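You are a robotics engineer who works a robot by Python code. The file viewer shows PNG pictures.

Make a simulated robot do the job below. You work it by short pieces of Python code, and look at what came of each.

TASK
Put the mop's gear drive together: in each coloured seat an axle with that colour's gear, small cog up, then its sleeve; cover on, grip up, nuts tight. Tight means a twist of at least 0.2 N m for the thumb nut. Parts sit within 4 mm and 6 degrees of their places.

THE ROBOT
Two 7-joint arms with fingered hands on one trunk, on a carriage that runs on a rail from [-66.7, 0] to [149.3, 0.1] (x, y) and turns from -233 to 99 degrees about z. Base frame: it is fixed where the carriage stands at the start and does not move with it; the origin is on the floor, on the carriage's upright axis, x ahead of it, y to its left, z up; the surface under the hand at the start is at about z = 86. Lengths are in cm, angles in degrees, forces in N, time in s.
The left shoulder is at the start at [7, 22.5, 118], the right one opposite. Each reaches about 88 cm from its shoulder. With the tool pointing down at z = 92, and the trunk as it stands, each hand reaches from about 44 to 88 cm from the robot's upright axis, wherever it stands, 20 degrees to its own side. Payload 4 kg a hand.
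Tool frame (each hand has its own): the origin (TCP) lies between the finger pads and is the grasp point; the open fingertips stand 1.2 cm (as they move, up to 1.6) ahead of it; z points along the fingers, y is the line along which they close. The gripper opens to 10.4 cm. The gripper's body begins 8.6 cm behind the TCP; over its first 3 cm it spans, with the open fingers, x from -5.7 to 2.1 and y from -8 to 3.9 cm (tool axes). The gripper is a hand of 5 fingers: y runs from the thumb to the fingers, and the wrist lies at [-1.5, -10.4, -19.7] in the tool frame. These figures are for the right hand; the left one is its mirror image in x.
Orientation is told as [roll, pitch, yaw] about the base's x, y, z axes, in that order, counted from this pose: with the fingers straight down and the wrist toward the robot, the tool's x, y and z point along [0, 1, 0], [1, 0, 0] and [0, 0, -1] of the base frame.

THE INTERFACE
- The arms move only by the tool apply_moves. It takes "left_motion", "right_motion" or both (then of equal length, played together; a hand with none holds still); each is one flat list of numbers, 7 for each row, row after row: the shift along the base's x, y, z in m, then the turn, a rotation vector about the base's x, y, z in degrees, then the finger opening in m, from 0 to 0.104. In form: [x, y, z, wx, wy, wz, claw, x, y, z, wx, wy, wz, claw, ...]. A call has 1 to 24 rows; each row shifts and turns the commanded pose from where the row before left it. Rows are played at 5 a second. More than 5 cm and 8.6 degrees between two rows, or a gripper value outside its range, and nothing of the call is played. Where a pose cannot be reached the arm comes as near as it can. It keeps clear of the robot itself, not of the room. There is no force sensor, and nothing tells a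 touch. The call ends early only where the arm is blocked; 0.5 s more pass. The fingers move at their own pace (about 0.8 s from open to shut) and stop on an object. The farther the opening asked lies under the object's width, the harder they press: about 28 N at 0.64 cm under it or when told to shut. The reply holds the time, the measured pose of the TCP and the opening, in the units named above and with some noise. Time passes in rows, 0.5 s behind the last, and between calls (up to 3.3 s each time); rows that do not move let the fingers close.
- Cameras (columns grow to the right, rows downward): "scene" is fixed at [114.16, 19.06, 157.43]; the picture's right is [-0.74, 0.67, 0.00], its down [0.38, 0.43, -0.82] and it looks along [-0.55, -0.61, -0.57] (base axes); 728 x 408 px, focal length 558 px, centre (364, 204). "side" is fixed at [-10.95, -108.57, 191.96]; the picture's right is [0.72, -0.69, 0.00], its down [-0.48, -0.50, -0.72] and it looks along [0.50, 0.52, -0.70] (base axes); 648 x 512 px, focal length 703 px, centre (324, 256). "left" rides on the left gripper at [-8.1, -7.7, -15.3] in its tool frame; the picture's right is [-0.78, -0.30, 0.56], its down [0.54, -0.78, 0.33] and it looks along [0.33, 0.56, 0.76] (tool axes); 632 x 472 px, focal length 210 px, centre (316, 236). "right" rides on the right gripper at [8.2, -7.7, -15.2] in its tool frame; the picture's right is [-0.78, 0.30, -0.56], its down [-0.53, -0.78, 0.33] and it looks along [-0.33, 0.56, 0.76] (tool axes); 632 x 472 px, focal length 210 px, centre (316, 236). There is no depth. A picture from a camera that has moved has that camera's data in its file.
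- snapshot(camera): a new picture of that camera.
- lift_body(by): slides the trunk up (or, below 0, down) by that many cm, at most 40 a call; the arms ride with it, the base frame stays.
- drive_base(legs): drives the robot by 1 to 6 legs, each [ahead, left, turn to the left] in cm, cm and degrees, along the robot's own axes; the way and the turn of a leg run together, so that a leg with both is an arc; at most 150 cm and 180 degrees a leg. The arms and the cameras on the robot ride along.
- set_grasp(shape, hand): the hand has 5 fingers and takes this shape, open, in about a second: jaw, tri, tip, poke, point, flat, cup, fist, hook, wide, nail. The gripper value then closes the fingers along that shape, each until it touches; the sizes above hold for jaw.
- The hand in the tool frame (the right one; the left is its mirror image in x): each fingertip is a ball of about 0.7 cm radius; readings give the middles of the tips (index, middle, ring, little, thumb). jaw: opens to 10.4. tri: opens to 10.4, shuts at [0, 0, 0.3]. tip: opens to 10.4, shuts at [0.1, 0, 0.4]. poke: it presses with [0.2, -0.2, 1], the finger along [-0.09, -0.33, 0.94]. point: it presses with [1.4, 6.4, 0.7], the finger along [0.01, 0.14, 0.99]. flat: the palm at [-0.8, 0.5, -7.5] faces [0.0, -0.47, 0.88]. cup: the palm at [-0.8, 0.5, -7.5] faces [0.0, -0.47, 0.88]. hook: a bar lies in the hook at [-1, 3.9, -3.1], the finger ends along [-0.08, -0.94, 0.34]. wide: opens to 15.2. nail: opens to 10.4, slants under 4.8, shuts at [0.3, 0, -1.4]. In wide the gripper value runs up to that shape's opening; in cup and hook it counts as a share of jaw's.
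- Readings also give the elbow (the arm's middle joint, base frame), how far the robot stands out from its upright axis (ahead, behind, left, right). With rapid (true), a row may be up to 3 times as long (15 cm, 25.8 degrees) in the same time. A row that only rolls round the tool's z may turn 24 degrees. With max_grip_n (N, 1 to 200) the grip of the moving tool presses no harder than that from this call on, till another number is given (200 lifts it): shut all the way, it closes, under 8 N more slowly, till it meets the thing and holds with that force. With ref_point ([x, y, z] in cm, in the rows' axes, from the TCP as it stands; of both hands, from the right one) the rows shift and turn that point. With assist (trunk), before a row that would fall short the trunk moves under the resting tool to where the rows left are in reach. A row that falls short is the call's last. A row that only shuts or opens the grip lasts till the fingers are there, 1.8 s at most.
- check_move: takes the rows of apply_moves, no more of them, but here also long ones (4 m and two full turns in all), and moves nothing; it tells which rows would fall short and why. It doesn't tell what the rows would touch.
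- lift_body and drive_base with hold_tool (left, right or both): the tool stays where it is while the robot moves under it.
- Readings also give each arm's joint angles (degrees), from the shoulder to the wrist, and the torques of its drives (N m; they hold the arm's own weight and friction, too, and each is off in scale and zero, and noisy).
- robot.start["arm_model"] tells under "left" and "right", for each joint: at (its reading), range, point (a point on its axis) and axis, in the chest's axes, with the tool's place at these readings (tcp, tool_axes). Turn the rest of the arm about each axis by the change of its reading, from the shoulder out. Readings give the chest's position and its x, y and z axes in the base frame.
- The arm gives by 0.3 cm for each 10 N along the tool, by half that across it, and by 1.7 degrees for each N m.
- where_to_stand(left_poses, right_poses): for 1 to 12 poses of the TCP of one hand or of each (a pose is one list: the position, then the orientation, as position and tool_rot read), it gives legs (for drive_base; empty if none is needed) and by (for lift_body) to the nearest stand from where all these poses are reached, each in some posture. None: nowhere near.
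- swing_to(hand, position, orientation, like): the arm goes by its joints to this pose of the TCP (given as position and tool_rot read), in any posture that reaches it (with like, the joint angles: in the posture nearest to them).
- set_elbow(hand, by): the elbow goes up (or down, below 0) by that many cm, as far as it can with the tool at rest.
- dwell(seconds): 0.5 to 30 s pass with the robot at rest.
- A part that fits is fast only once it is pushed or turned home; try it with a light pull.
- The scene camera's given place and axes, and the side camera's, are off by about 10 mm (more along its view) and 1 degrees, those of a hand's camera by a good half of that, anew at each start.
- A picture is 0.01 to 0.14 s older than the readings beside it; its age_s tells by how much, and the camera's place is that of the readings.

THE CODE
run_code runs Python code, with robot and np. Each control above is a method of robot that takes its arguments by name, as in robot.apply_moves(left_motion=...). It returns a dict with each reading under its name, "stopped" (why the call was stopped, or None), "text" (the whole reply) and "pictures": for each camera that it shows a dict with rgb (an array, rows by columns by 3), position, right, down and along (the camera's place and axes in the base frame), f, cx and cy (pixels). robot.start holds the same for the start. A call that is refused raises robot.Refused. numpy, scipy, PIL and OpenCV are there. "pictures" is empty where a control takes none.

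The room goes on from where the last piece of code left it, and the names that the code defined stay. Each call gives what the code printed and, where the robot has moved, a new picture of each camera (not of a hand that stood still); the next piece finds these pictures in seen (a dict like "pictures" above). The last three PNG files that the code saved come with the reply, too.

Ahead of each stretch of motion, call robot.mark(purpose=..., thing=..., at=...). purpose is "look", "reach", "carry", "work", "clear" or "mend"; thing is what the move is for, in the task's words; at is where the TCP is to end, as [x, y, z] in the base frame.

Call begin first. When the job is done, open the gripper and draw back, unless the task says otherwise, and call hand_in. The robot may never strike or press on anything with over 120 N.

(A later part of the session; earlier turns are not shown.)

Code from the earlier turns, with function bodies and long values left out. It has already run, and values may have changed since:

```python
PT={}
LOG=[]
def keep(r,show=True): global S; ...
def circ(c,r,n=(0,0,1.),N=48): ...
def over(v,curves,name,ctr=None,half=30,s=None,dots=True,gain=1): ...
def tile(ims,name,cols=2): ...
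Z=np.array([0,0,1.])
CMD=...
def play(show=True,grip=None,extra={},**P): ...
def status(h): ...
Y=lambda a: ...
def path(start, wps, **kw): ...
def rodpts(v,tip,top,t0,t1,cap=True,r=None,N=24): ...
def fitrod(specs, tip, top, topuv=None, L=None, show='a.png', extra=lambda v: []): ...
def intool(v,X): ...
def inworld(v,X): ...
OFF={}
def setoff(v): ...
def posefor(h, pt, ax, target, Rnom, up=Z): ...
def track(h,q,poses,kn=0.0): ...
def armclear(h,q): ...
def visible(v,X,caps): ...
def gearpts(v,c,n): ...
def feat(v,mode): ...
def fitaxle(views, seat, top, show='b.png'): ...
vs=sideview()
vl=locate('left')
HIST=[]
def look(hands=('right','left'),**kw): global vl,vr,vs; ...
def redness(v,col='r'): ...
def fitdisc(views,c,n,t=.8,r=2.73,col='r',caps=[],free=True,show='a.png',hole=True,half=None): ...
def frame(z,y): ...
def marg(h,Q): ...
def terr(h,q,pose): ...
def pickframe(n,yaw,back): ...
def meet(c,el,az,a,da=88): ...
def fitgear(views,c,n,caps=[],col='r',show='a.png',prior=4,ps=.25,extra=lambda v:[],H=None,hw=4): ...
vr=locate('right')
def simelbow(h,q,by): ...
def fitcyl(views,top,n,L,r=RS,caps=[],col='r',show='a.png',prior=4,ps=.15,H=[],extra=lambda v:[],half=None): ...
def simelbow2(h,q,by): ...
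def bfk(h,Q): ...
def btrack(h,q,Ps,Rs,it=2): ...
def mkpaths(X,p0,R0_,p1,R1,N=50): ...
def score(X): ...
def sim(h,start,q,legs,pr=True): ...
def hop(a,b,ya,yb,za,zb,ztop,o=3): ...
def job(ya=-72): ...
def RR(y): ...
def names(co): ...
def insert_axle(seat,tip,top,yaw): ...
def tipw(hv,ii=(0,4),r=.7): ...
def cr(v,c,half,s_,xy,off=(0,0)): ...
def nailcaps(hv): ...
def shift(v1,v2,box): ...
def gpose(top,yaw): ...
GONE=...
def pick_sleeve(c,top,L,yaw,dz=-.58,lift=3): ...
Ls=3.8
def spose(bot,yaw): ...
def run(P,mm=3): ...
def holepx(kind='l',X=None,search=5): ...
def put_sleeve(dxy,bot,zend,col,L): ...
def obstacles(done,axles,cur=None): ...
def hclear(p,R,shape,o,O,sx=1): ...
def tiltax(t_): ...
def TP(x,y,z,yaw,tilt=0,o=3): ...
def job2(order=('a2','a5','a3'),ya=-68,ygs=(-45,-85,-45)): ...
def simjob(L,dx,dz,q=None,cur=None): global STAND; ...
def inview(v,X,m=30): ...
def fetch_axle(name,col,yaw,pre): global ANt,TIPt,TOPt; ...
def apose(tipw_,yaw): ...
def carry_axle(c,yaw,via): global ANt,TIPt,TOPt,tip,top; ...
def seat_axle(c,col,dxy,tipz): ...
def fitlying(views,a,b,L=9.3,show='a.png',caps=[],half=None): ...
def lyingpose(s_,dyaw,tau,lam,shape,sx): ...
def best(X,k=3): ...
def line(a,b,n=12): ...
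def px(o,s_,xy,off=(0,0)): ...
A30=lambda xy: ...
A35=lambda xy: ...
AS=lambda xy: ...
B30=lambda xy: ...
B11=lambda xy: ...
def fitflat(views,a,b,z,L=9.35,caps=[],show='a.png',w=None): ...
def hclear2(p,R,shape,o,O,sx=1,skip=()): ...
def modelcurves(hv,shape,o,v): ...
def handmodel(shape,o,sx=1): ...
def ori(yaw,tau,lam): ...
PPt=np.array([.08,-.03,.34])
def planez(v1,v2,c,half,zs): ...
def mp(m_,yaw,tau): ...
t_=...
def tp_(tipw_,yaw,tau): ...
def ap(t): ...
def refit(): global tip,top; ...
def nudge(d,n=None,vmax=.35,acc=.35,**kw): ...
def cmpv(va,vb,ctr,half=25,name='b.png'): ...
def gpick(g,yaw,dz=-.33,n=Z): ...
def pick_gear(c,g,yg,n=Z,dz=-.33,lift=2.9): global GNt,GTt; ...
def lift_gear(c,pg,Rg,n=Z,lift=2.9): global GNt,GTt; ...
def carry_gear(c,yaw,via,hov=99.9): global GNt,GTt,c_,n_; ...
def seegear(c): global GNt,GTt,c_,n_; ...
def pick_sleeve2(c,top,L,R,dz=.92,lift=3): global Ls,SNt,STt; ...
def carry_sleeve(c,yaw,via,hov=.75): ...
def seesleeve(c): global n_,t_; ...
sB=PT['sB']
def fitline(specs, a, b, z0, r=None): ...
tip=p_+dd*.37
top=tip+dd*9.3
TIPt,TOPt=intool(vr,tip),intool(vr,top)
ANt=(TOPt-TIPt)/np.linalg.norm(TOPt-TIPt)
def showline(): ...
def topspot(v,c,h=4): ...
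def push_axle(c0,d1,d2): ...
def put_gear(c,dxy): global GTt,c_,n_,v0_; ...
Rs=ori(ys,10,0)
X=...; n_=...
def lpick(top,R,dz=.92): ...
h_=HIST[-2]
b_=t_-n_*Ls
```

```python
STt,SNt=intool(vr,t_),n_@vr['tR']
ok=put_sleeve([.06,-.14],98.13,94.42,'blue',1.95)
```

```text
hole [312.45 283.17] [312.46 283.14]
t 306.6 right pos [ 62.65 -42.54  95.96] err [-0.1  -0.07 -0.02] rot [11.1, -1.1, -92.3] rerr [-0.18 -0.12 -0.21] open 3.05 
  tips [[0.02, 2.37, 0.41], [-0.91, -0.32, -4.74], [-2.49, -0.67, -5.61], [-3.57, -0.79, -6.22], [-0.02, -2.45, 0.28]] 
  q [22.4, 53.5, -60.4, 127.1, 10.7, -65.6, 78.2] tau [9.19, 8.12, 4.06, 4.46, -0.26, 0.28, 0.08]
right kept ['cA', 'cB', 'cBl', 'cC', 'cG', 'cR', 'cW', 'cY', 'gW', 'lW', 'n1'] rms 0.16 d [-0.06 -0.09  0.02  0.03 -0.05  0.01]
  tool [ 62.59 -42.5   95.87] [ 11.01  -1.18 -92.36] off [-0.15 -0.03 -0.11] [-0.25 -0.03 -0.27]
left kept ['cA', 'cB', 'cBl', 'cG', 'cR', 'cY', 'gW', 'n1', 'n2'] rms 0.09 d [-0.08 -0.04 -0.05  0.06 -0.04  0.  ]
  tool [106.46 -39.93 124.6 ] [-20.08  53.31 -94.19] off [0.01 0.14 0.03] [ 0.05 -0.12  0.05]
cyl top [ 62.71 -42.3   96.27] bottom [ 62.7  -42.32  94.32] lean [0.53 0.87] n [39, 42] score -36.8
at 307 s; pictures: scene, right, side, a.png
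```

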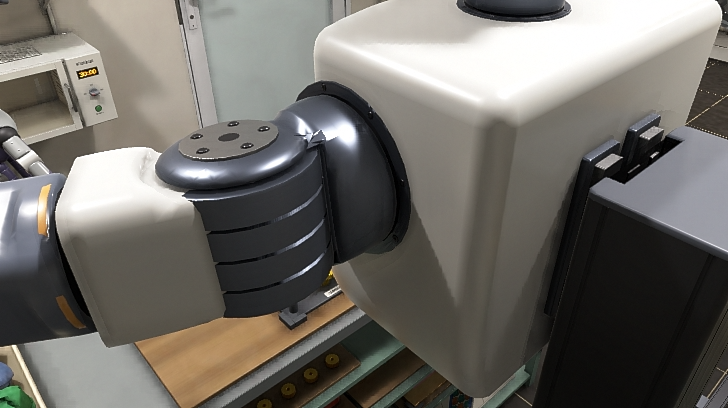

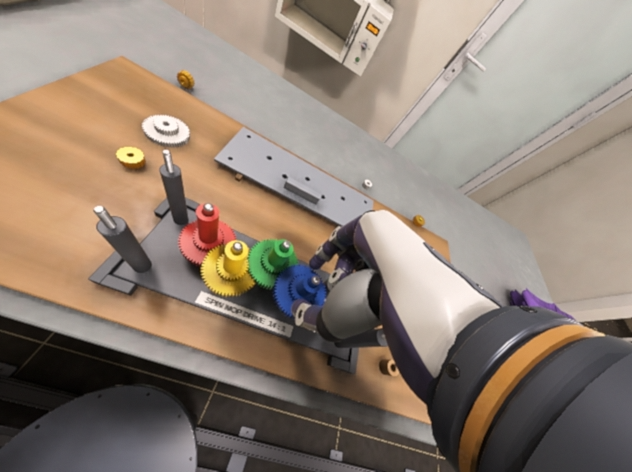

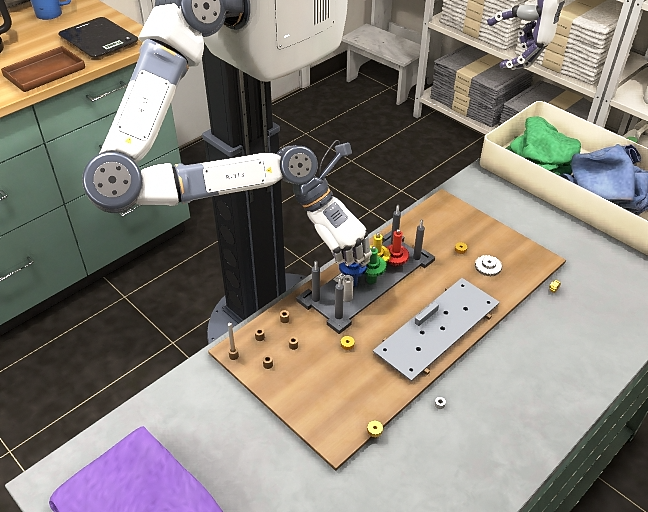

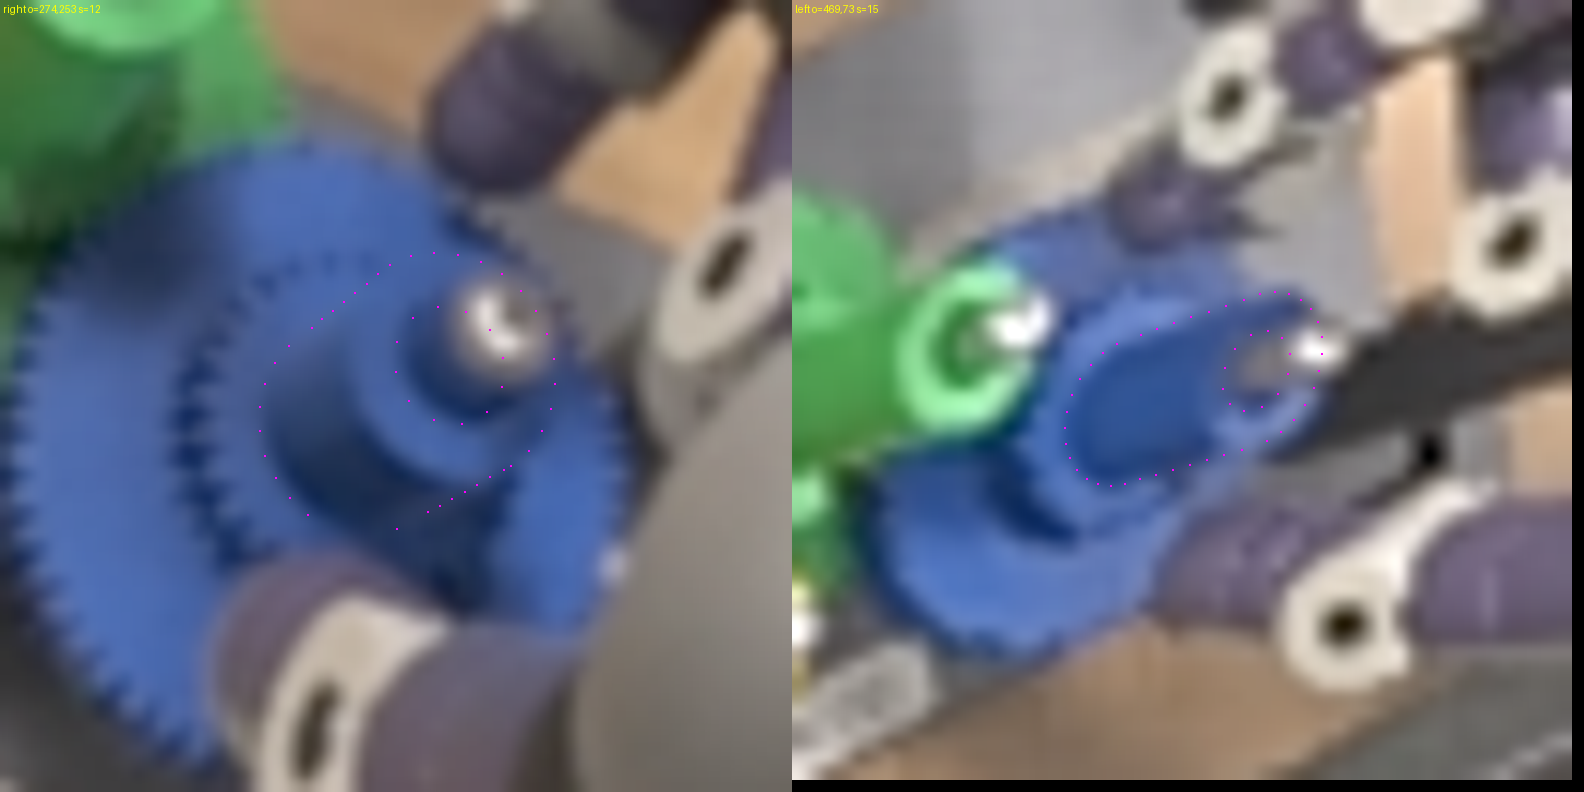

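```python
pc,Rc=CMD['right'][:2];O=obstacles('RYGB',[]);a=PT['a3'].copy();a[2]=96.4;sW=PT['sW'];OFF['right']=(np.array([-.1,0,-.08]),np.eye(3))
for ya,yb,tau in((-85,-90,0),(-85,-75,0),(-85,-60,0),(-85,-45,0),(-85,-90,-10),(-85,-70,-10),(-85,-70,-20),(-95,-105,0)):
    Rg=ori(ya,tau,-3);pg=a-Z*1.0-Rg@PPt;Rb=ori(yb,tau,-3);pb=np.array([sW[0],sW[1],96.3])-Rb@PPt
    P=path(CMD['right'],[(np.array([pc[0],pc[1],101]),Rc,None),(np.array([pg[0]+2,pg[1],101.3]),Rg,None),(pg+Z*3,Rg,None),(pg,Rg,None)])
    P2=path(list(P[-1]),[(pg+Z*3.5,Rg,None),(np.array([50,-43.3,104]),ori((ya+yb)/2,tau,-3),None),(pb+Z*7.5,Rb,None),(pb,Rb,None)])
    Q=track('right',S['right_joint angles'],P+P2)
    print(ya,yb,tau,Q[len(P)-1].round(),Q[-1].round(),'marg %.1f %.1f j2 %.0f'%(marg('right',Q[:len(P)]),marg('right',Q[len(P):]),Q[:,1].max()),'arm %.1f'%min(armclear('right',q)[0] for q in Q),hclear(pb,Rb,'tip',2.6,O)[:2],min(hclear(pb,Rb,'nail',o,O)[:2] for o in(5,8,10.4)))
```

```text
-85 -90 0 [ 19.  94. -66. 114.   7. -18.  81.] [ 23.  53. -58. 126.  10. -72.  68.] marg 9.7 9.1 j2 100 arm 8.0 (1.39, 'pFRs') (1.39, 'pFRs')
-85 -75 0 [ 19.  94. -66. 114.   7. -18.  81.] [ 22.  57. -55. 125.  18. -59.  53.] marg 9.7 10.6 j2 100 arm 7.5 (1.63, 'pFRs') (1.62, 'pNR')
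-85 -60 0 [ 19.  94. -66. 114.   7. -18.  81.] [ 22.  60. -53. 122.  32. -48.  32.] marg 9.7 13.1 j2 100 arm 7.3 (1.67, 'pFRs') (0.08, 'pNR')
-85 -45 0 [ 19.  94. -66. 114.   7. -18.  81.] [ 23.  60. -51. 118.  51. -43.   5.] marg 9.7 15.7 j2 100 arm 7.4 (1.41, 'pNRs') (-1.17, 'pNR')
-85 -90 -10 [ 16.  92. -64. 119.   3. -32.  78.] [ 27.  48. -62. 125.   5. -85.  65.] marg 9.3 8.3 j2 97 arm 8.9 (1.91, 'lB') (2.13, 'lB')
-85 -70 -10 [ 16.  92. -64. 119.   3. -32.  78.] [ 25.  55. -60. 126.  11. -66.  48.] marg 9.3 8.8 j2 97 arm 8.0 (2.18, 'sW') (1.2, 'pNR')
-85 -70 -20 [ 16.  88. -64. 122.  -1. -47.  74.] [ 27.  50. -65. 127.   2. -77.  47.] marg 8.6 7.4 j2 92 arm 8.6 (2.19, 'sW') (1.24, 'pNR')
-95 -105 0 [ 15.  93. -63. 117.   5. -28.  91.] [ 25.  48. -60. 126.   5. -86.  80.] marg 9.4 8.4 j2 98 arm 8.6 (1.01, 'pFRs') (1.01, 'pFRs')
at 307 s; pictures: none, as the robot has not moved
```

```python
def fetch_axle2(name,col,yaw,tau,pre):
    global TIPt,TOPt,ANt,tip,top
    a=PT[name].copy();a[2]=96.4;ANt=tiltax(tau)+[0,.045,0];ANt/=np.linalg.norm(ANt);ATt=np.array([.04,-.08,.35])+ANt*1.0
    OFF['right']=(np.array([-.14,0,-.1]),np.eye(3))
    pg,Rg=posefor('right',ATt,ANt,a,Y(yaw))
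    robot.mark(purpose='reach',thing='axle for the %s seat'%col,at=list(pg))
    P=path(CMD['right'],pre+[(np.array([pg[0]+2,pg[1],101.5]),Rg,2.6),(pg+Z*3.2,Rg,2.6)],vmax=4)
    if not run(P): return False
    look();V=[v for v in(vr,vl,vs) if inview(v,a)]
    at=fitaxle(V,np.array([a[0],a[1],89.]),a,show='b.png')
    if np.linalg.norm((at-a)[:2])>.22: print('axle off');return False
    a[:2]=a[:2]*.3+at[:2]*.7;setoff(vr);OFF['right']=(OFF['right'][0]*[1,1,0]+[0,0,-.08],np.eye(3))
    pg,Rg=posefor('right',ATt,ANt,a,Y(yaw))
    play(right=path(CMD['right'],[(pg,Rg,None)],vmax=1.2),show=False);play(right=[(pg,Rg,0)],grip=6,show=False)
    s_=PT['s'+col[0].upper()];robot.mark(purpose='carry',thing='axle for the %s seat'%col,at=[s_[0],s_[1],96.5])
    play(right=path(CMD['right'],[(pg+Z*3.5,Rg,None)],vmax=1.2));look()
    tip,top=fitrod([(vr,0,6,True,1),(vs,0,6,True,.7)],inworld(vr,ATt-ANt*9.3),inworld(vr,ATt),L=9.3)
    TIPt,TOPt=intool(vr,tip),intool(vr,top);print(TIPt,TOPt,'planned',ATt-ANt*9.3,ATt);return True
ok=fetch_axle2('a3','white',-88,-12,[(np.array([pc[0],pc[1],101.2]),Rc,None)])
```

```text
11 [ 18.  95. -61. 124.  10. -38.  75.] marg 8.8 j2 95 clear 8.9 every row is in reach
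t 309.3 right pos [ 34.07 -39.35  99.02] err [-0.07  0.12 -0.03] rot [-11.9, -2.6, -87.9] rerr [-0.02 -0.1  -0.17] open 2.74 
  tips [[0.04, 2.01, 0.44], [-0.91, -0.32, -4.74], [-2.5, -0.72, -5.51], [-3.68, -0.86, -6.18], [-0.04, -2.12, 0.25]] 
  q [16.3, 95.0, -60.0, 124.1, 9.8, -38.2, 75.2] tau [6.5, 15.78, 5.22, 0.88, -0.12, -0.13, 0.07]
right kept ['cBl', 'cC', 'cD', 'cW', 'lW', 'n2', 'n3', 'sW'] rms 0.20 d [-0.14 -0.07  0.09  0.06  0.08 -0.01]
  tool [ 33.95 -39.36  98.89] [-12.07  -2.68 -87.9 ] off [-0.19  0.11 -0.16] [-0.11  0.06 -0.17]
left kept ['cA', 'cB', 'cBl', 'cG', 'cR', 'cY', 'gW', 'n1', 'n2', 'sW'] rms 0.09 d [-0.07 -0.05 -0.09  0.02 -0.04 -0.03]
  tool [106.46 -39.92 124.64] [-20.05  53.33 -94.14] off [0.01 0.14 0.07] [ 0.07 -0.13  0.07]
axle top [ 33.96 -39.45  96.46] from seat [-0.01 -0.04  7.46]
t 313.4 right pos [ 34.12 -39.63  99.26] err [-0.07 -0.02 -0.07] rot [-12.0, -2.7, -87.9] rerr [-0.12 -0.   -0.17] open 0.01 
  tips [[0.21, 0.31, 0.36], [-0.89, -0.15, -5.98], [-2.54, -0.46, -6.53], [-3.69, -0.47, -7.1], [-0.02, -1.49, 0.36]] 
  q [16.4, 95.0, -59.3, 124.4, 10.9, -38.6, 74.3] tau [6.24, 16.28, 5.07, 1.13, -0.08, 0.03, 0.11]
right kept ['cBl', 'cC', 'cD', 'cW', 'lW', 'n2', 'n3', 'sW'] rms 0.18 d [ 0.    0.03 -0.04  0.1   0.09  0.01]
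  tool [ 34.1  -39.64  99.24] [-12.1   -2.71 -87.93] off [-0.09 -0.03 -0.1 ] [-0.14  0.1  -0.2 ]
left kept ['cA', 'cB', 'cBl', 'cG', 'cR', 'cY', 'gW', 'n1', 'n2', 'sW'] rms 0.08 d [-0.07 -0.06 -0.08  0.02 -0.02 -0.02]
  tool [106.45 -39.93 124.63] [-20.08  53.34 -94.18] off [0.01 0.13 0.06] [ 0.09 -0.12  0.07]
tip [ 33.97 -39.22  90.54] top [ 33.83 -39.3   99.84] L 9.30 lean deg [-0.9  -0.53] score -108.7
[ 1.71 -0.84  8.5 ] [-0.38 -0.32 -0.55] planned [ 1.76 -0.45  8.46] [-0.17 -0.04 -0.63]
at 313 s; pictures: scene, right, side, b.png, a.png
```

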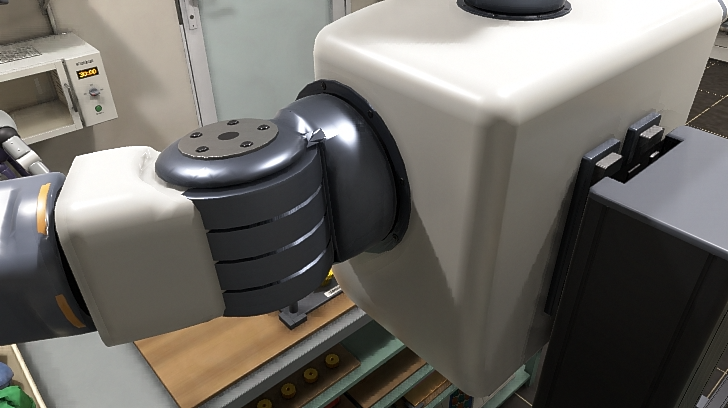

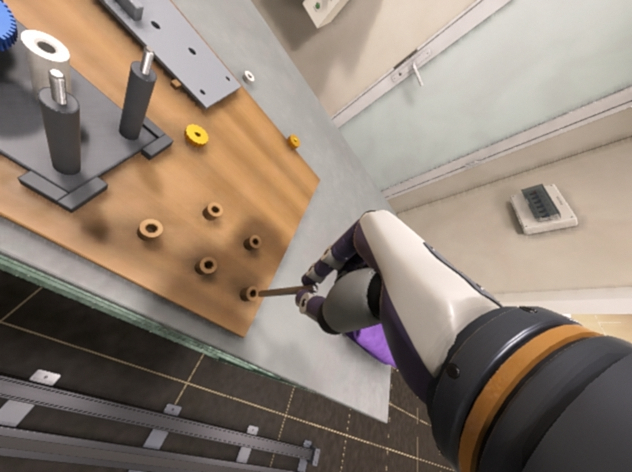

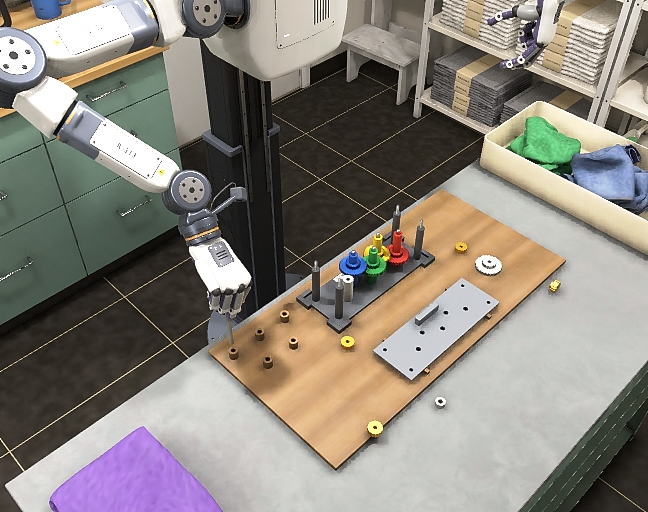

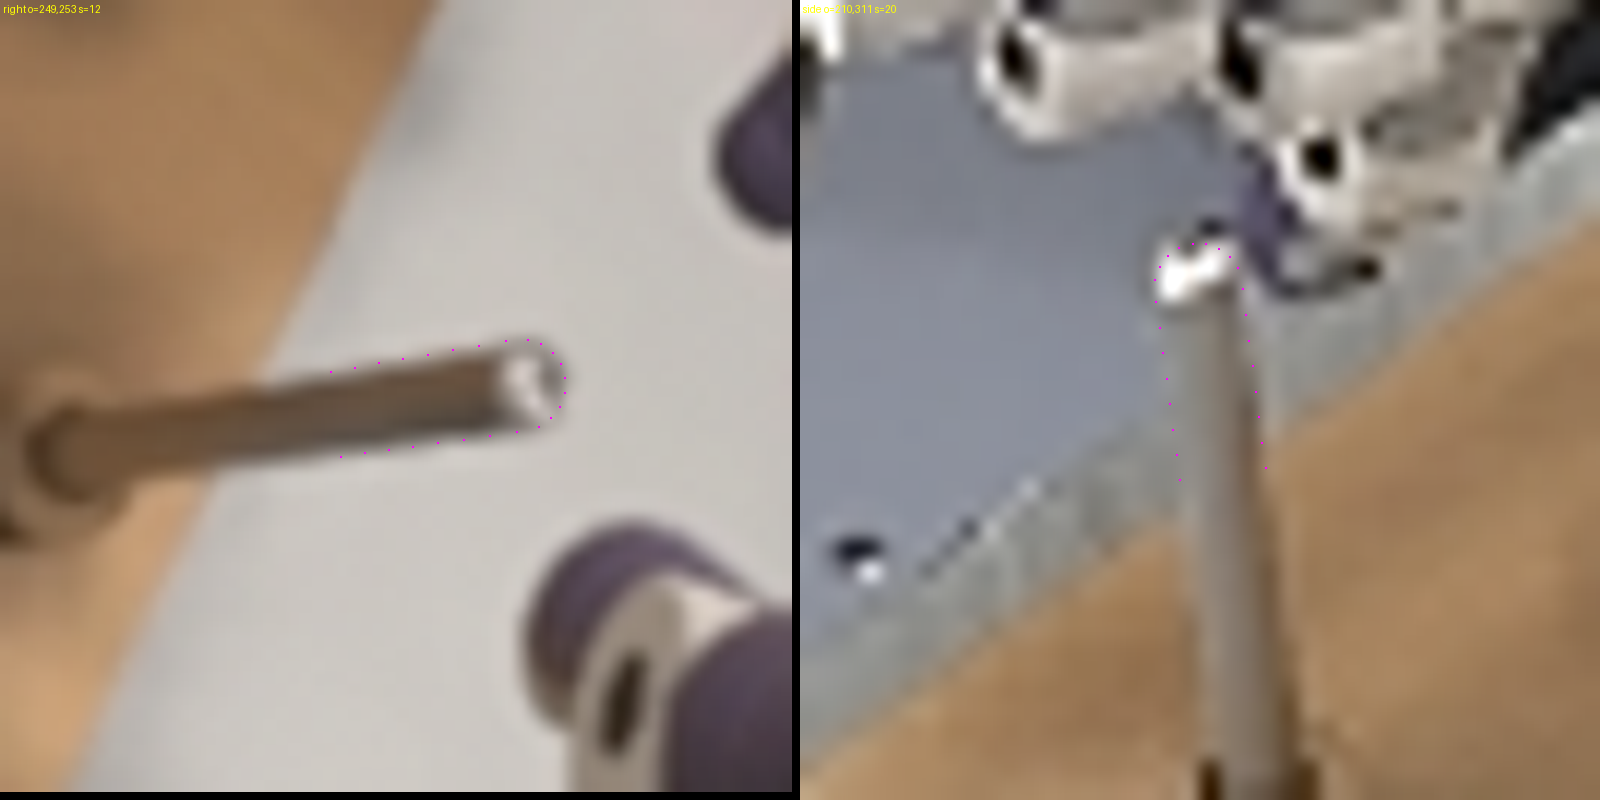

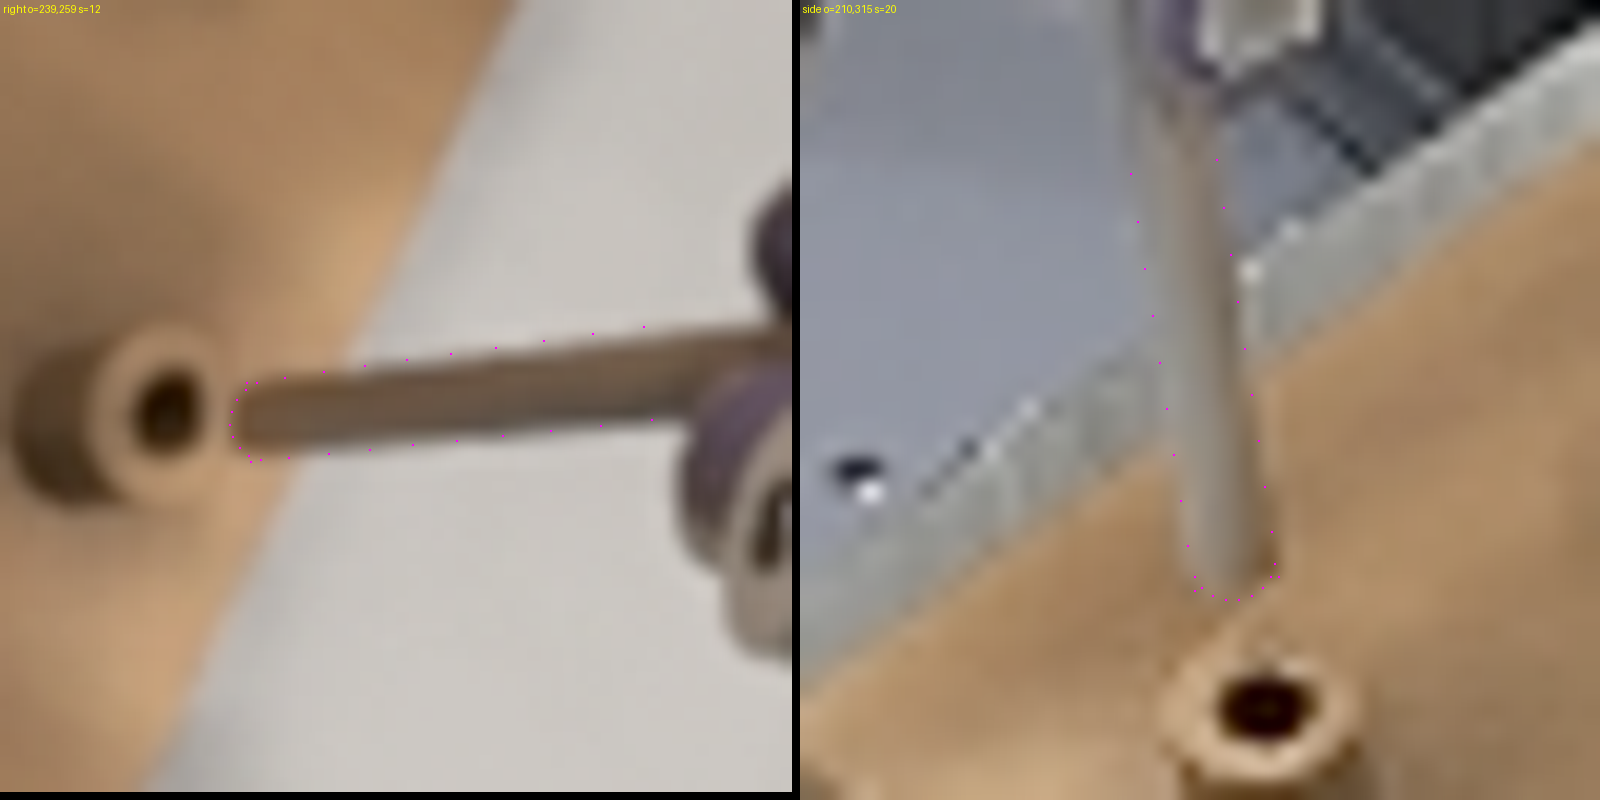

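```python
v0_=vr;look();cmpv(v0_,vr,(305,288),half=28);status('right')
T_=np.array(S['right_fingertips'])
tile([over(v,[rodpts(v,tip,top,0,9.3,True,N=14)[0],inworld(vr,T_[[0,4]])],None,ctr=top-Z*1.5,half=22,gain=1.5) for v in(vr,vs,vl) if inview(v,top,5)],'a.png')
for l in LOG[-4:]: print(l['time_s'],l['right_opening'],l['right_fingertips'][0],l['right_fingertips'][4])
```

```text
right kept ['cBl', 'cC', 'cD', 'cW', 'lW', 'n2', 'n3', 'sW'] rms 0.17 d [ 0.    0.03 -0.05  0.1   0.1   0.01]
  tool [ 34.1  -39.64  99.24] [-12.11  -2.71 -87.92] off [-0.09 -0.03 -0.09] [-0.14  0.1  -0.2 ]
left kept ['cA', 'cB', 'cBl', 'cG', 'cR', 'cY', 'gW', 'n1', 'n2', 'sW'] rms 0.08 d [-0.07 -0.06 -0.08  0.02 -0.02 -0.02]
  tool [106.45 -39.93 124.63] [-20.08  53.35 -94.17] off [0.01 0.13 0.06] [ 0.09 -0.12  0.07]
t 313.4 right pos [ 34.12 -39.63  99.26] err [-0.07 -0.02 -0.07] rot [-12.0, -2.7, -87.9] rerr [-0.12 -0.   -0.17] open 0.01 
  tips [[0.21, 0.31, 0.36], [-0.89, -0.15, -5.98], [-2.54, -0.46, -6.53], [-3.69, -0.47, -7.1], [-0.02, -1.49, 0.36]] 
  q [16.4, 95.0, -59.3, 124.4, 10.9, -38.6, 74.3] tau [6.24, 16.28, 5.07, 1.13, -0.08, 0.03, 0.11]
309.3 2.74 [0.04, 2.01, 0.44] [-0.04, -2.12, 0.25]
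310.4 2.74 [0.04, 2.01, 0.44] [-0.04, -2.12, 0.25]
312.1 0.01 [0.21, 0.31, 0.36] [-0.02, -1.49, 0.36]
313.4 0.01 [0.21, 0.31, 0.36] [-0.02, -1.49, 0.36]
at 313 s; pictures: b.png, a.png
```

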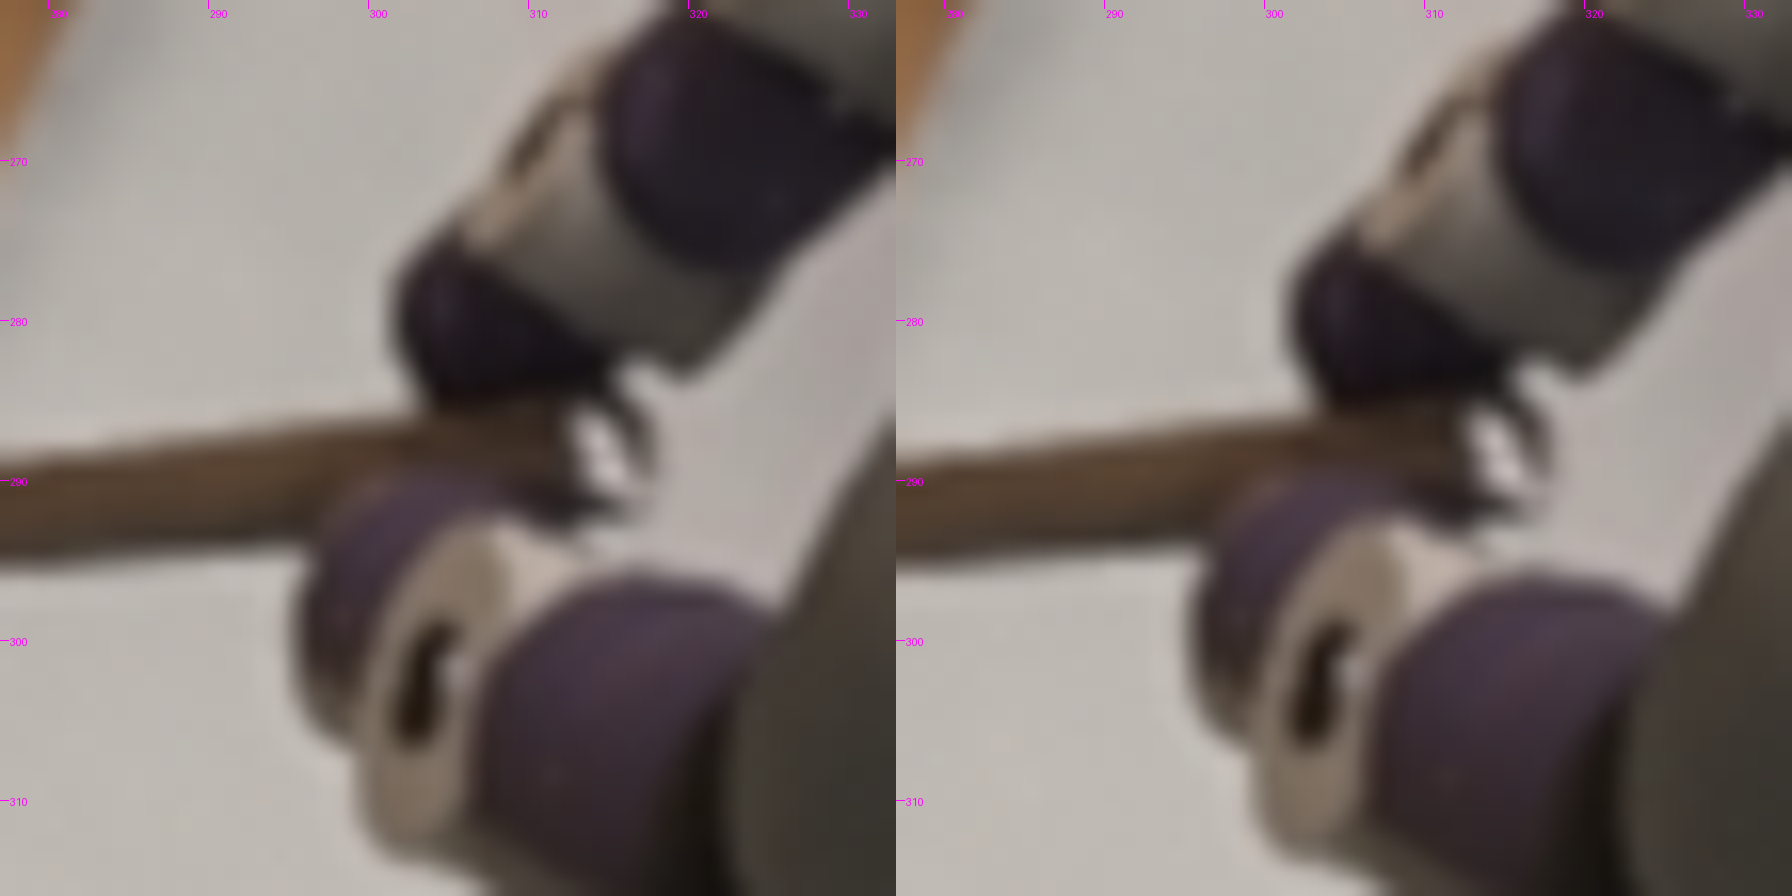

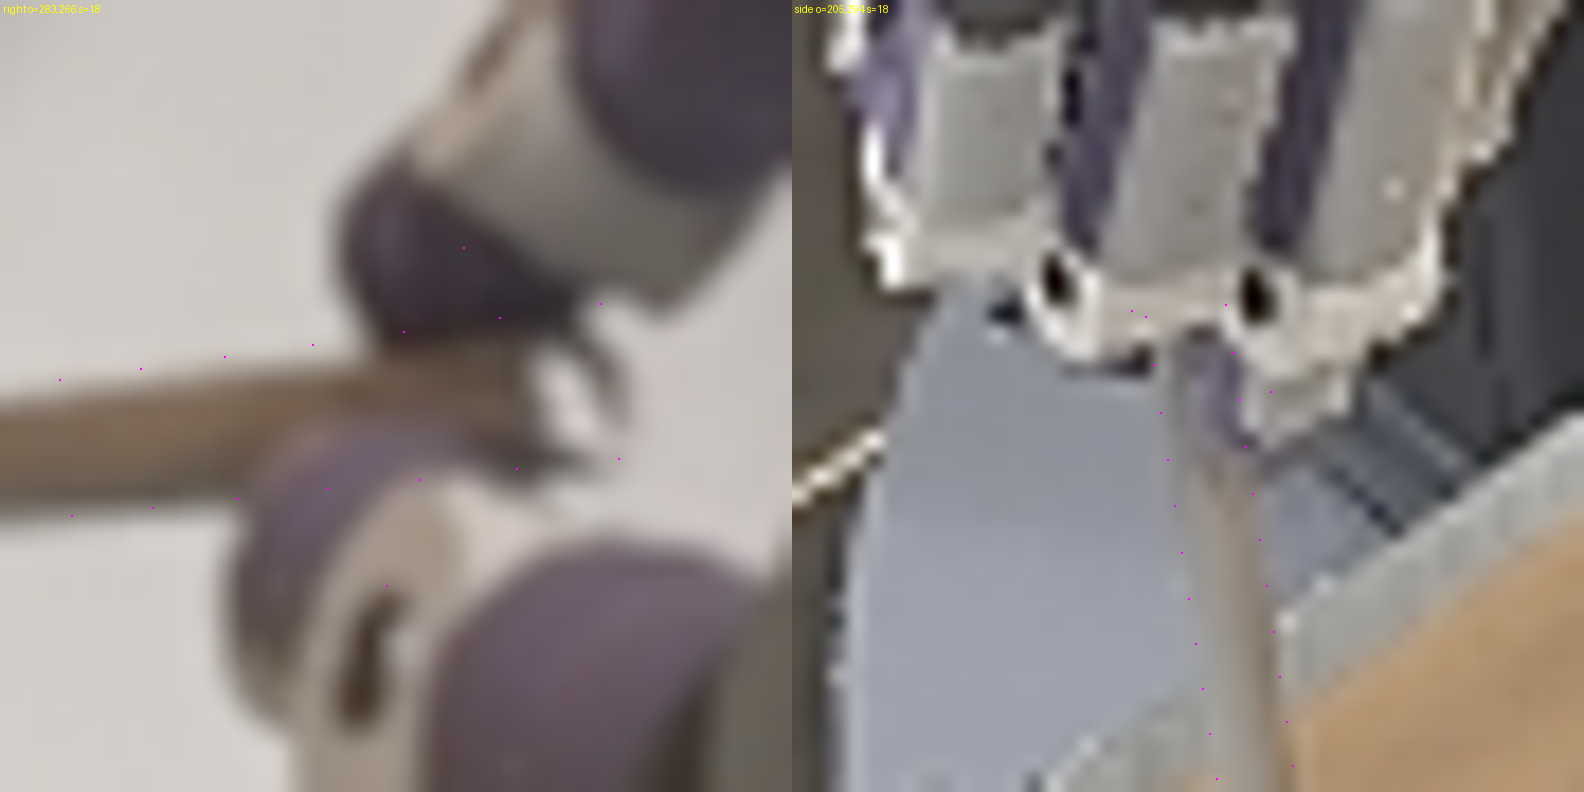

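```python
TOPt=np.array([-.24,-.52,-.62]);TIPt=np.array([1.74,-.86,8.46]);ANt=(TOPt-TIPt)/np.linalg.norm(TOPt-TIPt);s_=sW
OFF['right']=(np.array([-.08,-.05,-.12]),np.eye(3))
P=path(CMD['right'],[(*apose(w[:3],w[3]),None) for w in[(40,-41,92.8,-88),(50,-43.3,95.6,-87),(58.3,-44.2,96.4,-86)]]+[(*apose(s_+Z*1.0,-86),None)],vmax=3.0,acc=1.0)
print(np.array([p[0]+p[1]@TIPt for p in P]).round(1).tolist())
if run(P):
    GONE.add('sW');refit();cmpv(v0_,vr,(305,288),half=28)
```

```text
[[34.7, -39.3, 90.9], [36.3, -39.8, 91.5], [38.7, -40.5, 92.4], [41.4, -41.2, 93.3], [44.2, -41.9, 94.1], [47.0, -42.5, 94.9], [49.9, -43.1, 95.5], [52.8, -43.5, 96.0], [55.7, -43.9, 96.3], [58.2, -44.1, 96.3], [58.9, -44.3, 95.1], [59.2, -44.4, 94.6]]
12 [ 33.  48. -58. 132.  13. -93.  57.] marg 8.8 j2 95 clear 14.0 every row is in reach
t 316.1 right pos [ 59.07 -45.03 103.19] err [-0.24 -0.12 -0.03] rot [-12.2, -2.1, -85.8] rerr [ 0.   -0.1  -0.02] open 0.01 
  tips [[0.21, 0.31, 0.36], [-0.89, -0.15, -5.98], [-2.48, -0.26, -6.5], [-3.71, -0.61, -7.11], [0.08, -1.4, 0.35]] 
  q [34.8, 48.3, -60.1, 131.6, 14.1, -92.2, 57.9] tau [10.9, 5.81, 4.26, 3.7, -0.32, 0.21, 0.08]
right kept ['cA', 'cB', 'cBl', 'cC', 'cD', 'cG', 'cR', 'cW', 'cY', 'gW', 'lW', 'n1', 'n2'] rms 0.14 d [ 0.13  0.03 -0.   -0.02  0.04  0.01]
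  tool [ 59.19 -44.98 103.1 ] [-12.37  -2.14 -85.87] off [-0.12 -0.07 -0.13] [-0.05  0.07 -0.1 ]
left kept ['cA', 'cB', 'cBl', 'cG', 'cR', 'cY', 'gW', 'n1', 'n2'] rms 0.09 d [-0.08 -0.03 -0.05  0.05 -0.03 -0.01]
  tool [106.43 -39.93 124.61] [-20.06  53.31 -94.18] off [-0.02  0.14  0.04] [ 0.05 -0.13  0.04]
tip [ 59.23 -44.36  94.45] top [ 59.   -44.46 103.75] L 9.30 lean deg [-1.41 -0.61] score -171.3
[ 1.93 -0.94  8.4 ] [-0.29 -0.51 -0.62] tip-seat [0.14 0.06 1.01]
at 316 s; pictures: scene, right, side, a.png, b.png
```

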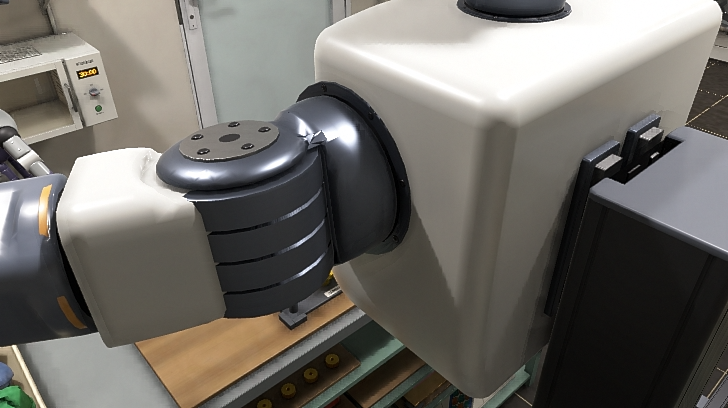

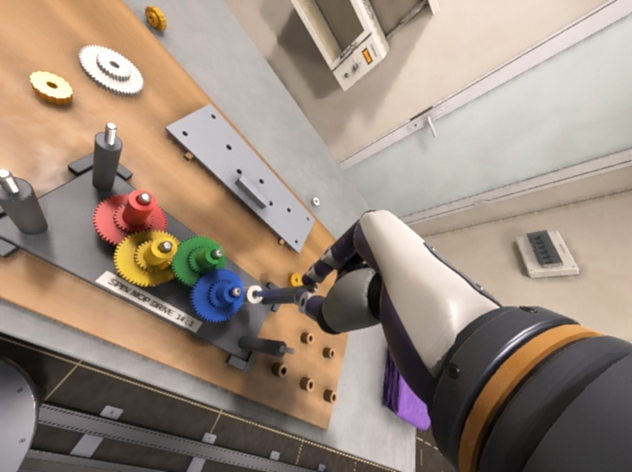

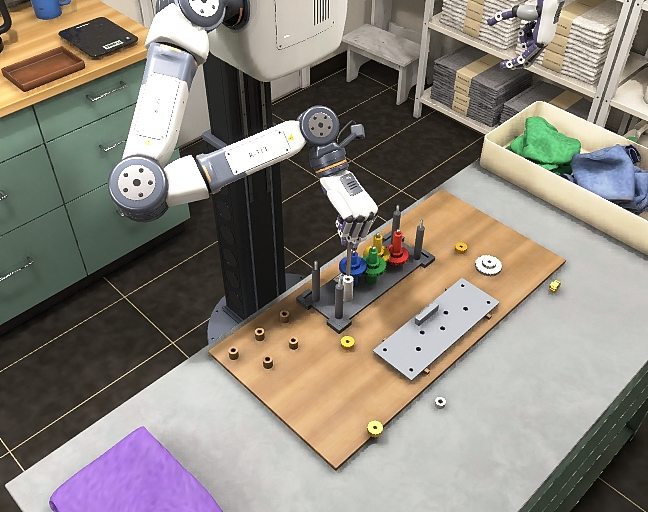

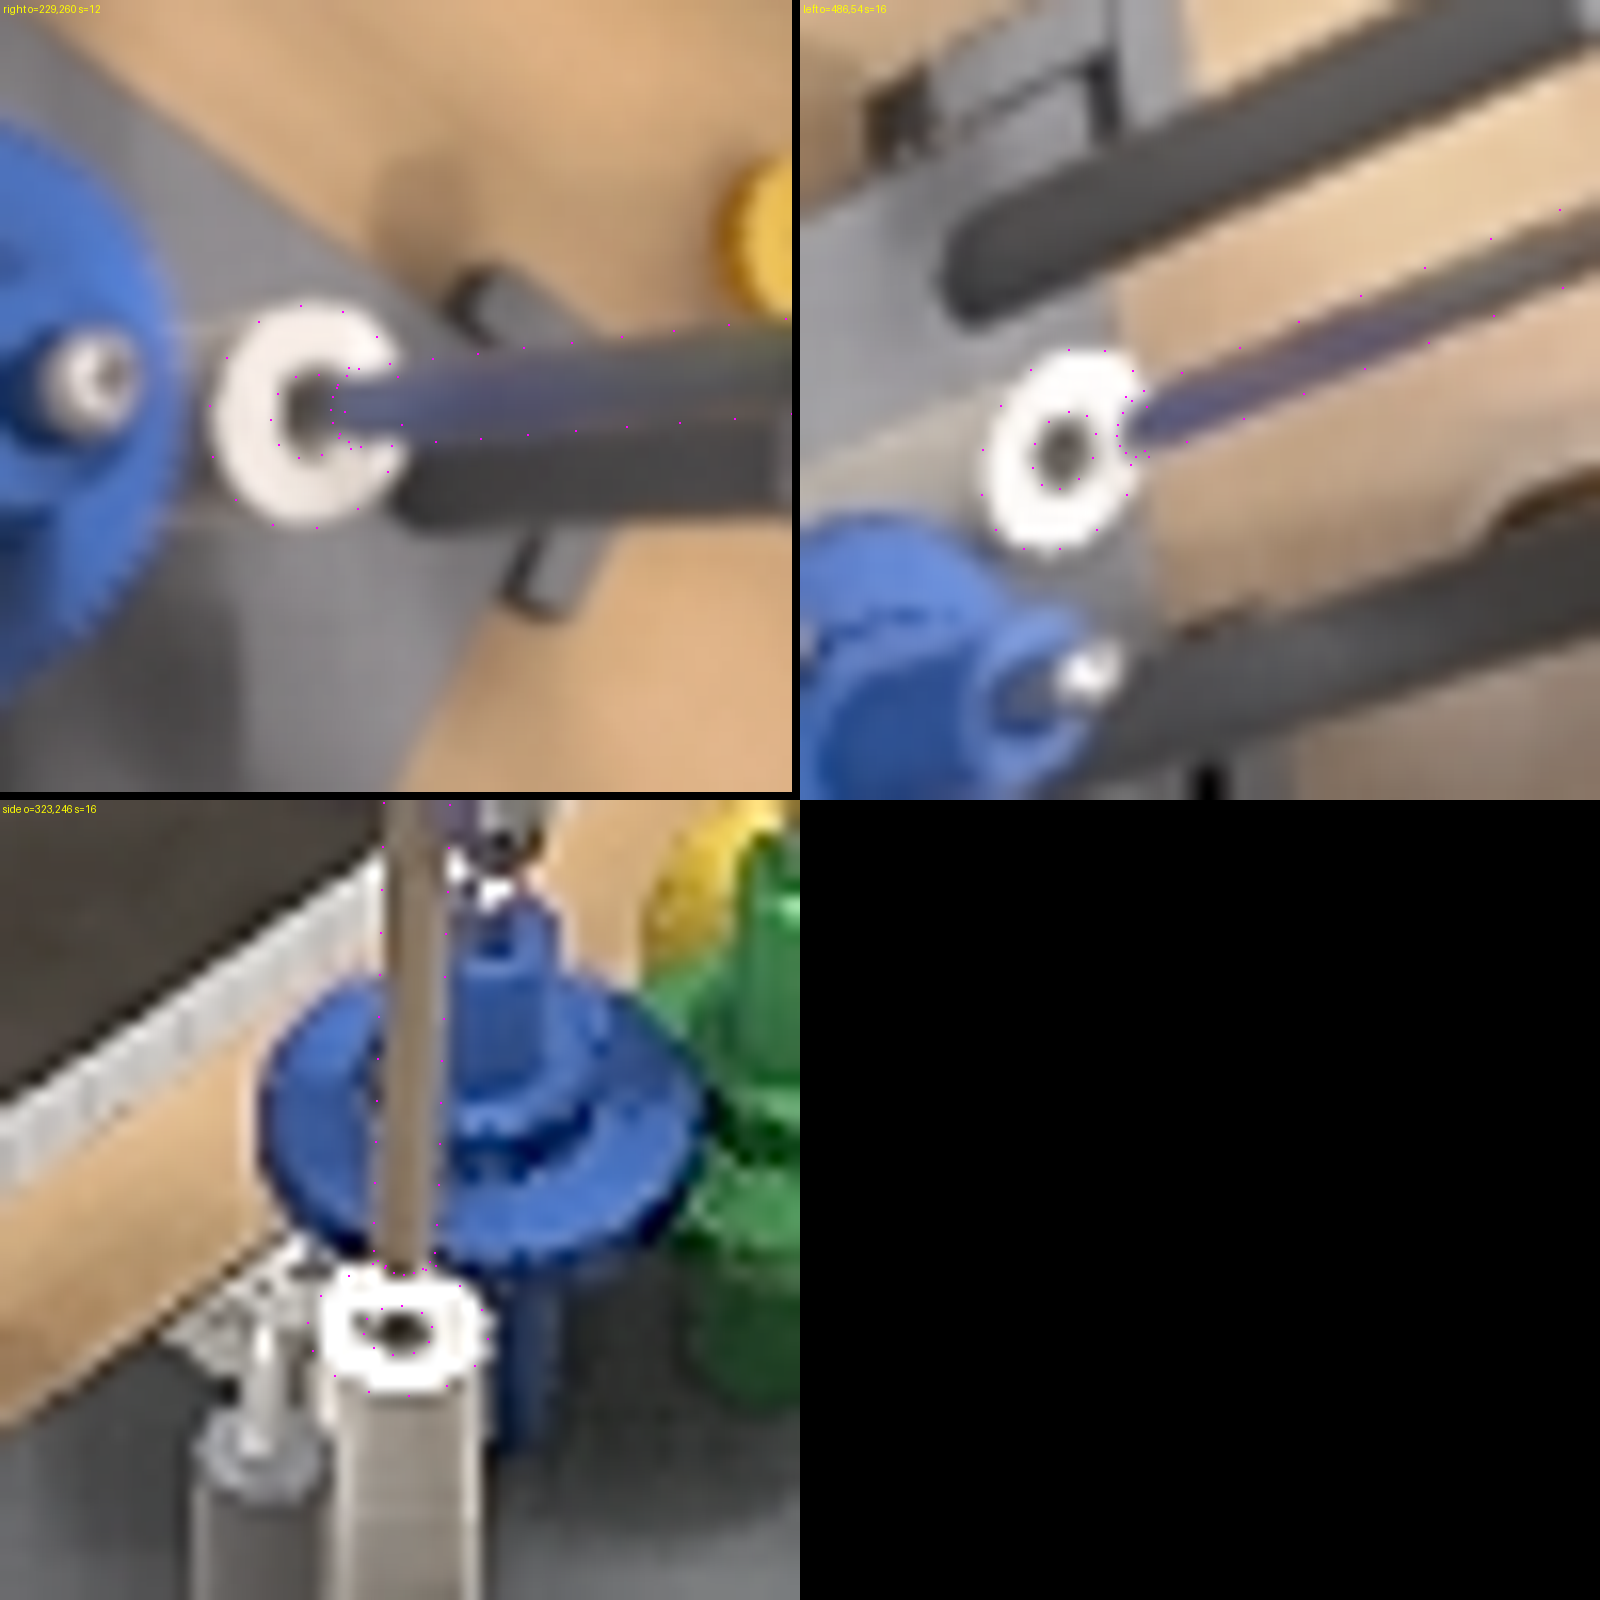

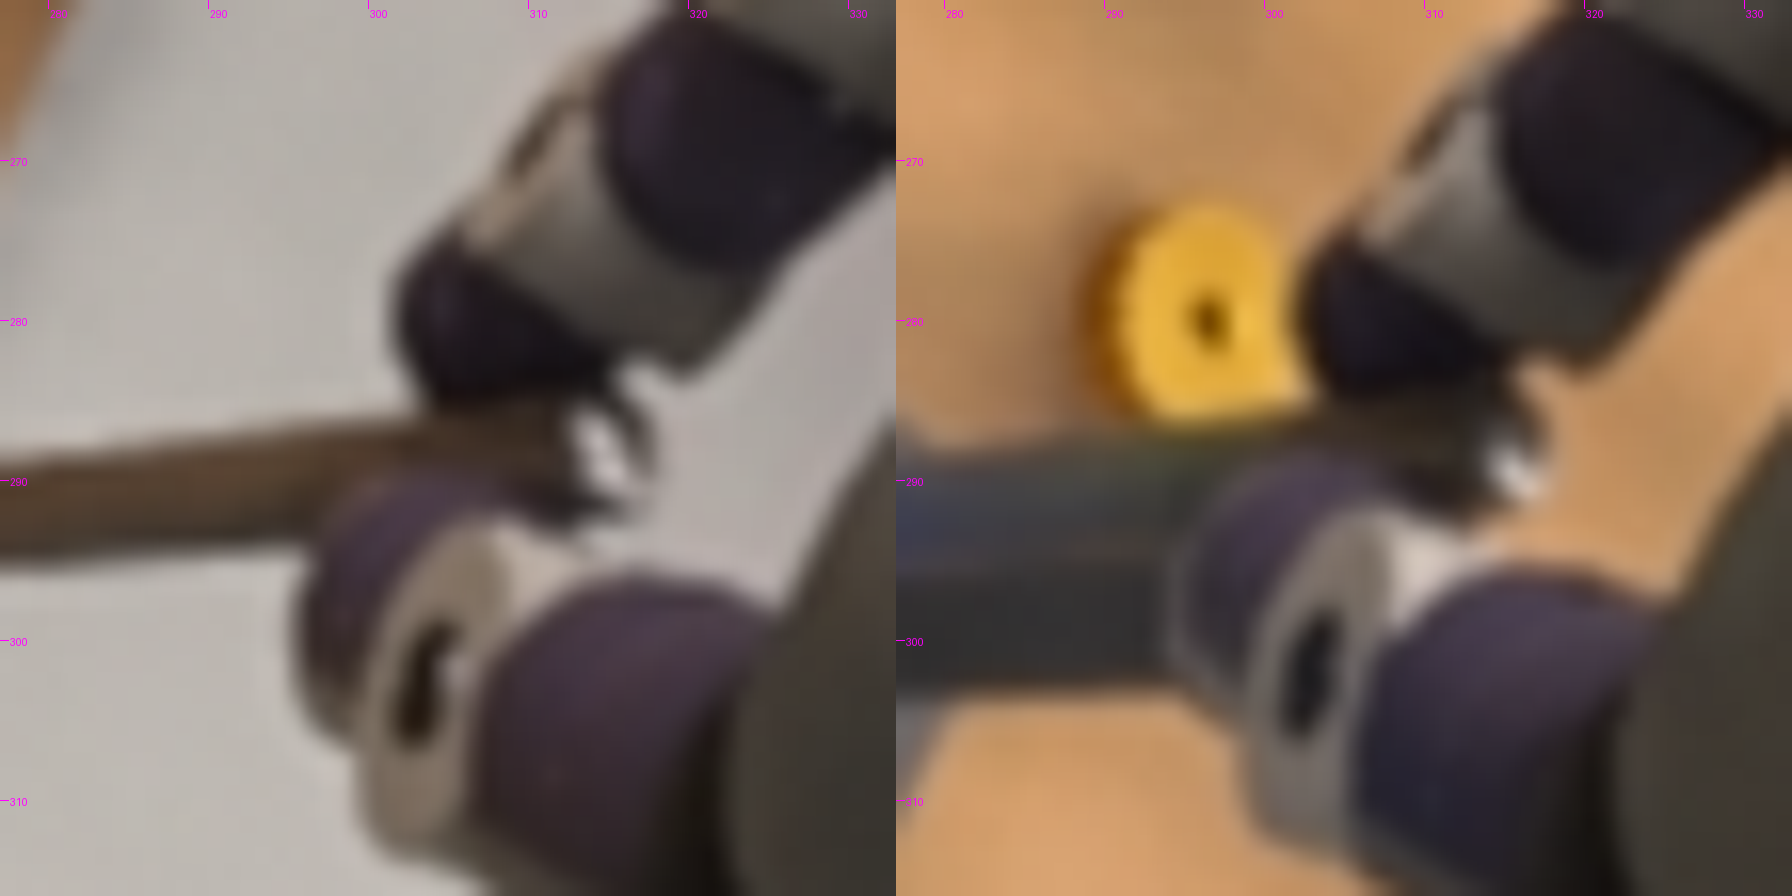

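```python
TIPt,TOPt=intool(vr,tip),intool(vr,top);ANt=(TOPt-TIPt)/np.linalg.norm(TOPt-TIPt);setoff(vr);v0_=vr
P=path(CMD['right'],[(*apose(s_+Z*.3,-86),None)],vmax=.4,acc=.4,wmax=1.5);P+=path(list(P[-1]),[(*apose(s_-Z*.25,-86),None)],vmax=.3,acc=.3)
play(right=P);look()
p_,dd=fitline([(vr,1.2,6,1),(vl,1.2,7,1),(vs,.9,7,1)],inworld(vr,TIPt),inworld(vr,TOPt),s_[2]);print(inworld(vr,TIPt)-s_);showline();cmpv(v0_,vr,(305,288),half=28)
```

```text
t 317.5 right pos [ 59.32 -44.96 101.94] err [-0.07 -0.09 -0.02] rot [-13.4, -2.7, -85.6] rerr [-0.07 -0.36  0.  ] open 0.01 
  tips [[0.17, 0.35, 0.36], [-0.89, -0.15, -5.98], [-2.48, -0.26, -6.5], [-3.71, -0.61, -7.11], [0.08, -1.4, 0.35]] 
  q [34.7, 47.9, -62.8, 130.6, 11.1, -91.5, 58.8] tau [11.18, 6.0, 4.8, 3.39, -0.46, 0.18, 0.16]
right kept ['cA', 'cB', 'cBl', 'cC', 'cD', 'cG', 'cR', 'cW', 'cY', 'gW', 'lW', 'n1'] rms 0.21 d [ 0.05 -0.02 -0.02  0.07  0.04  0.04]
  tool [ 59.29 -44.92 101.83] [-13.72  -2.82 -85.56] off [-0.1  -0.04 -0.14] [-0.21 -0.05  0.03]
left kept ['cA', 'cB', 'cBl', 'cG', 'cR', 'cY', 'gW', 'n1', 'n2'] rms 0.10 d [-0.08 -0.03 -0.06  0.06 -0.05 -0.01]
  tool [106.47 -39.94 124.61] [-20.07  53.3  -94.18] off [0.03 0.12 0.04] [ 0.05 -0.12  0.05]
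line at seat [0.09 0.05 0.  ] lean [0.07 0.01] -101.9
[ 0.04  0.   -0.26]
at 318 s; pictures: scene, right, side, a.png, b.png
```

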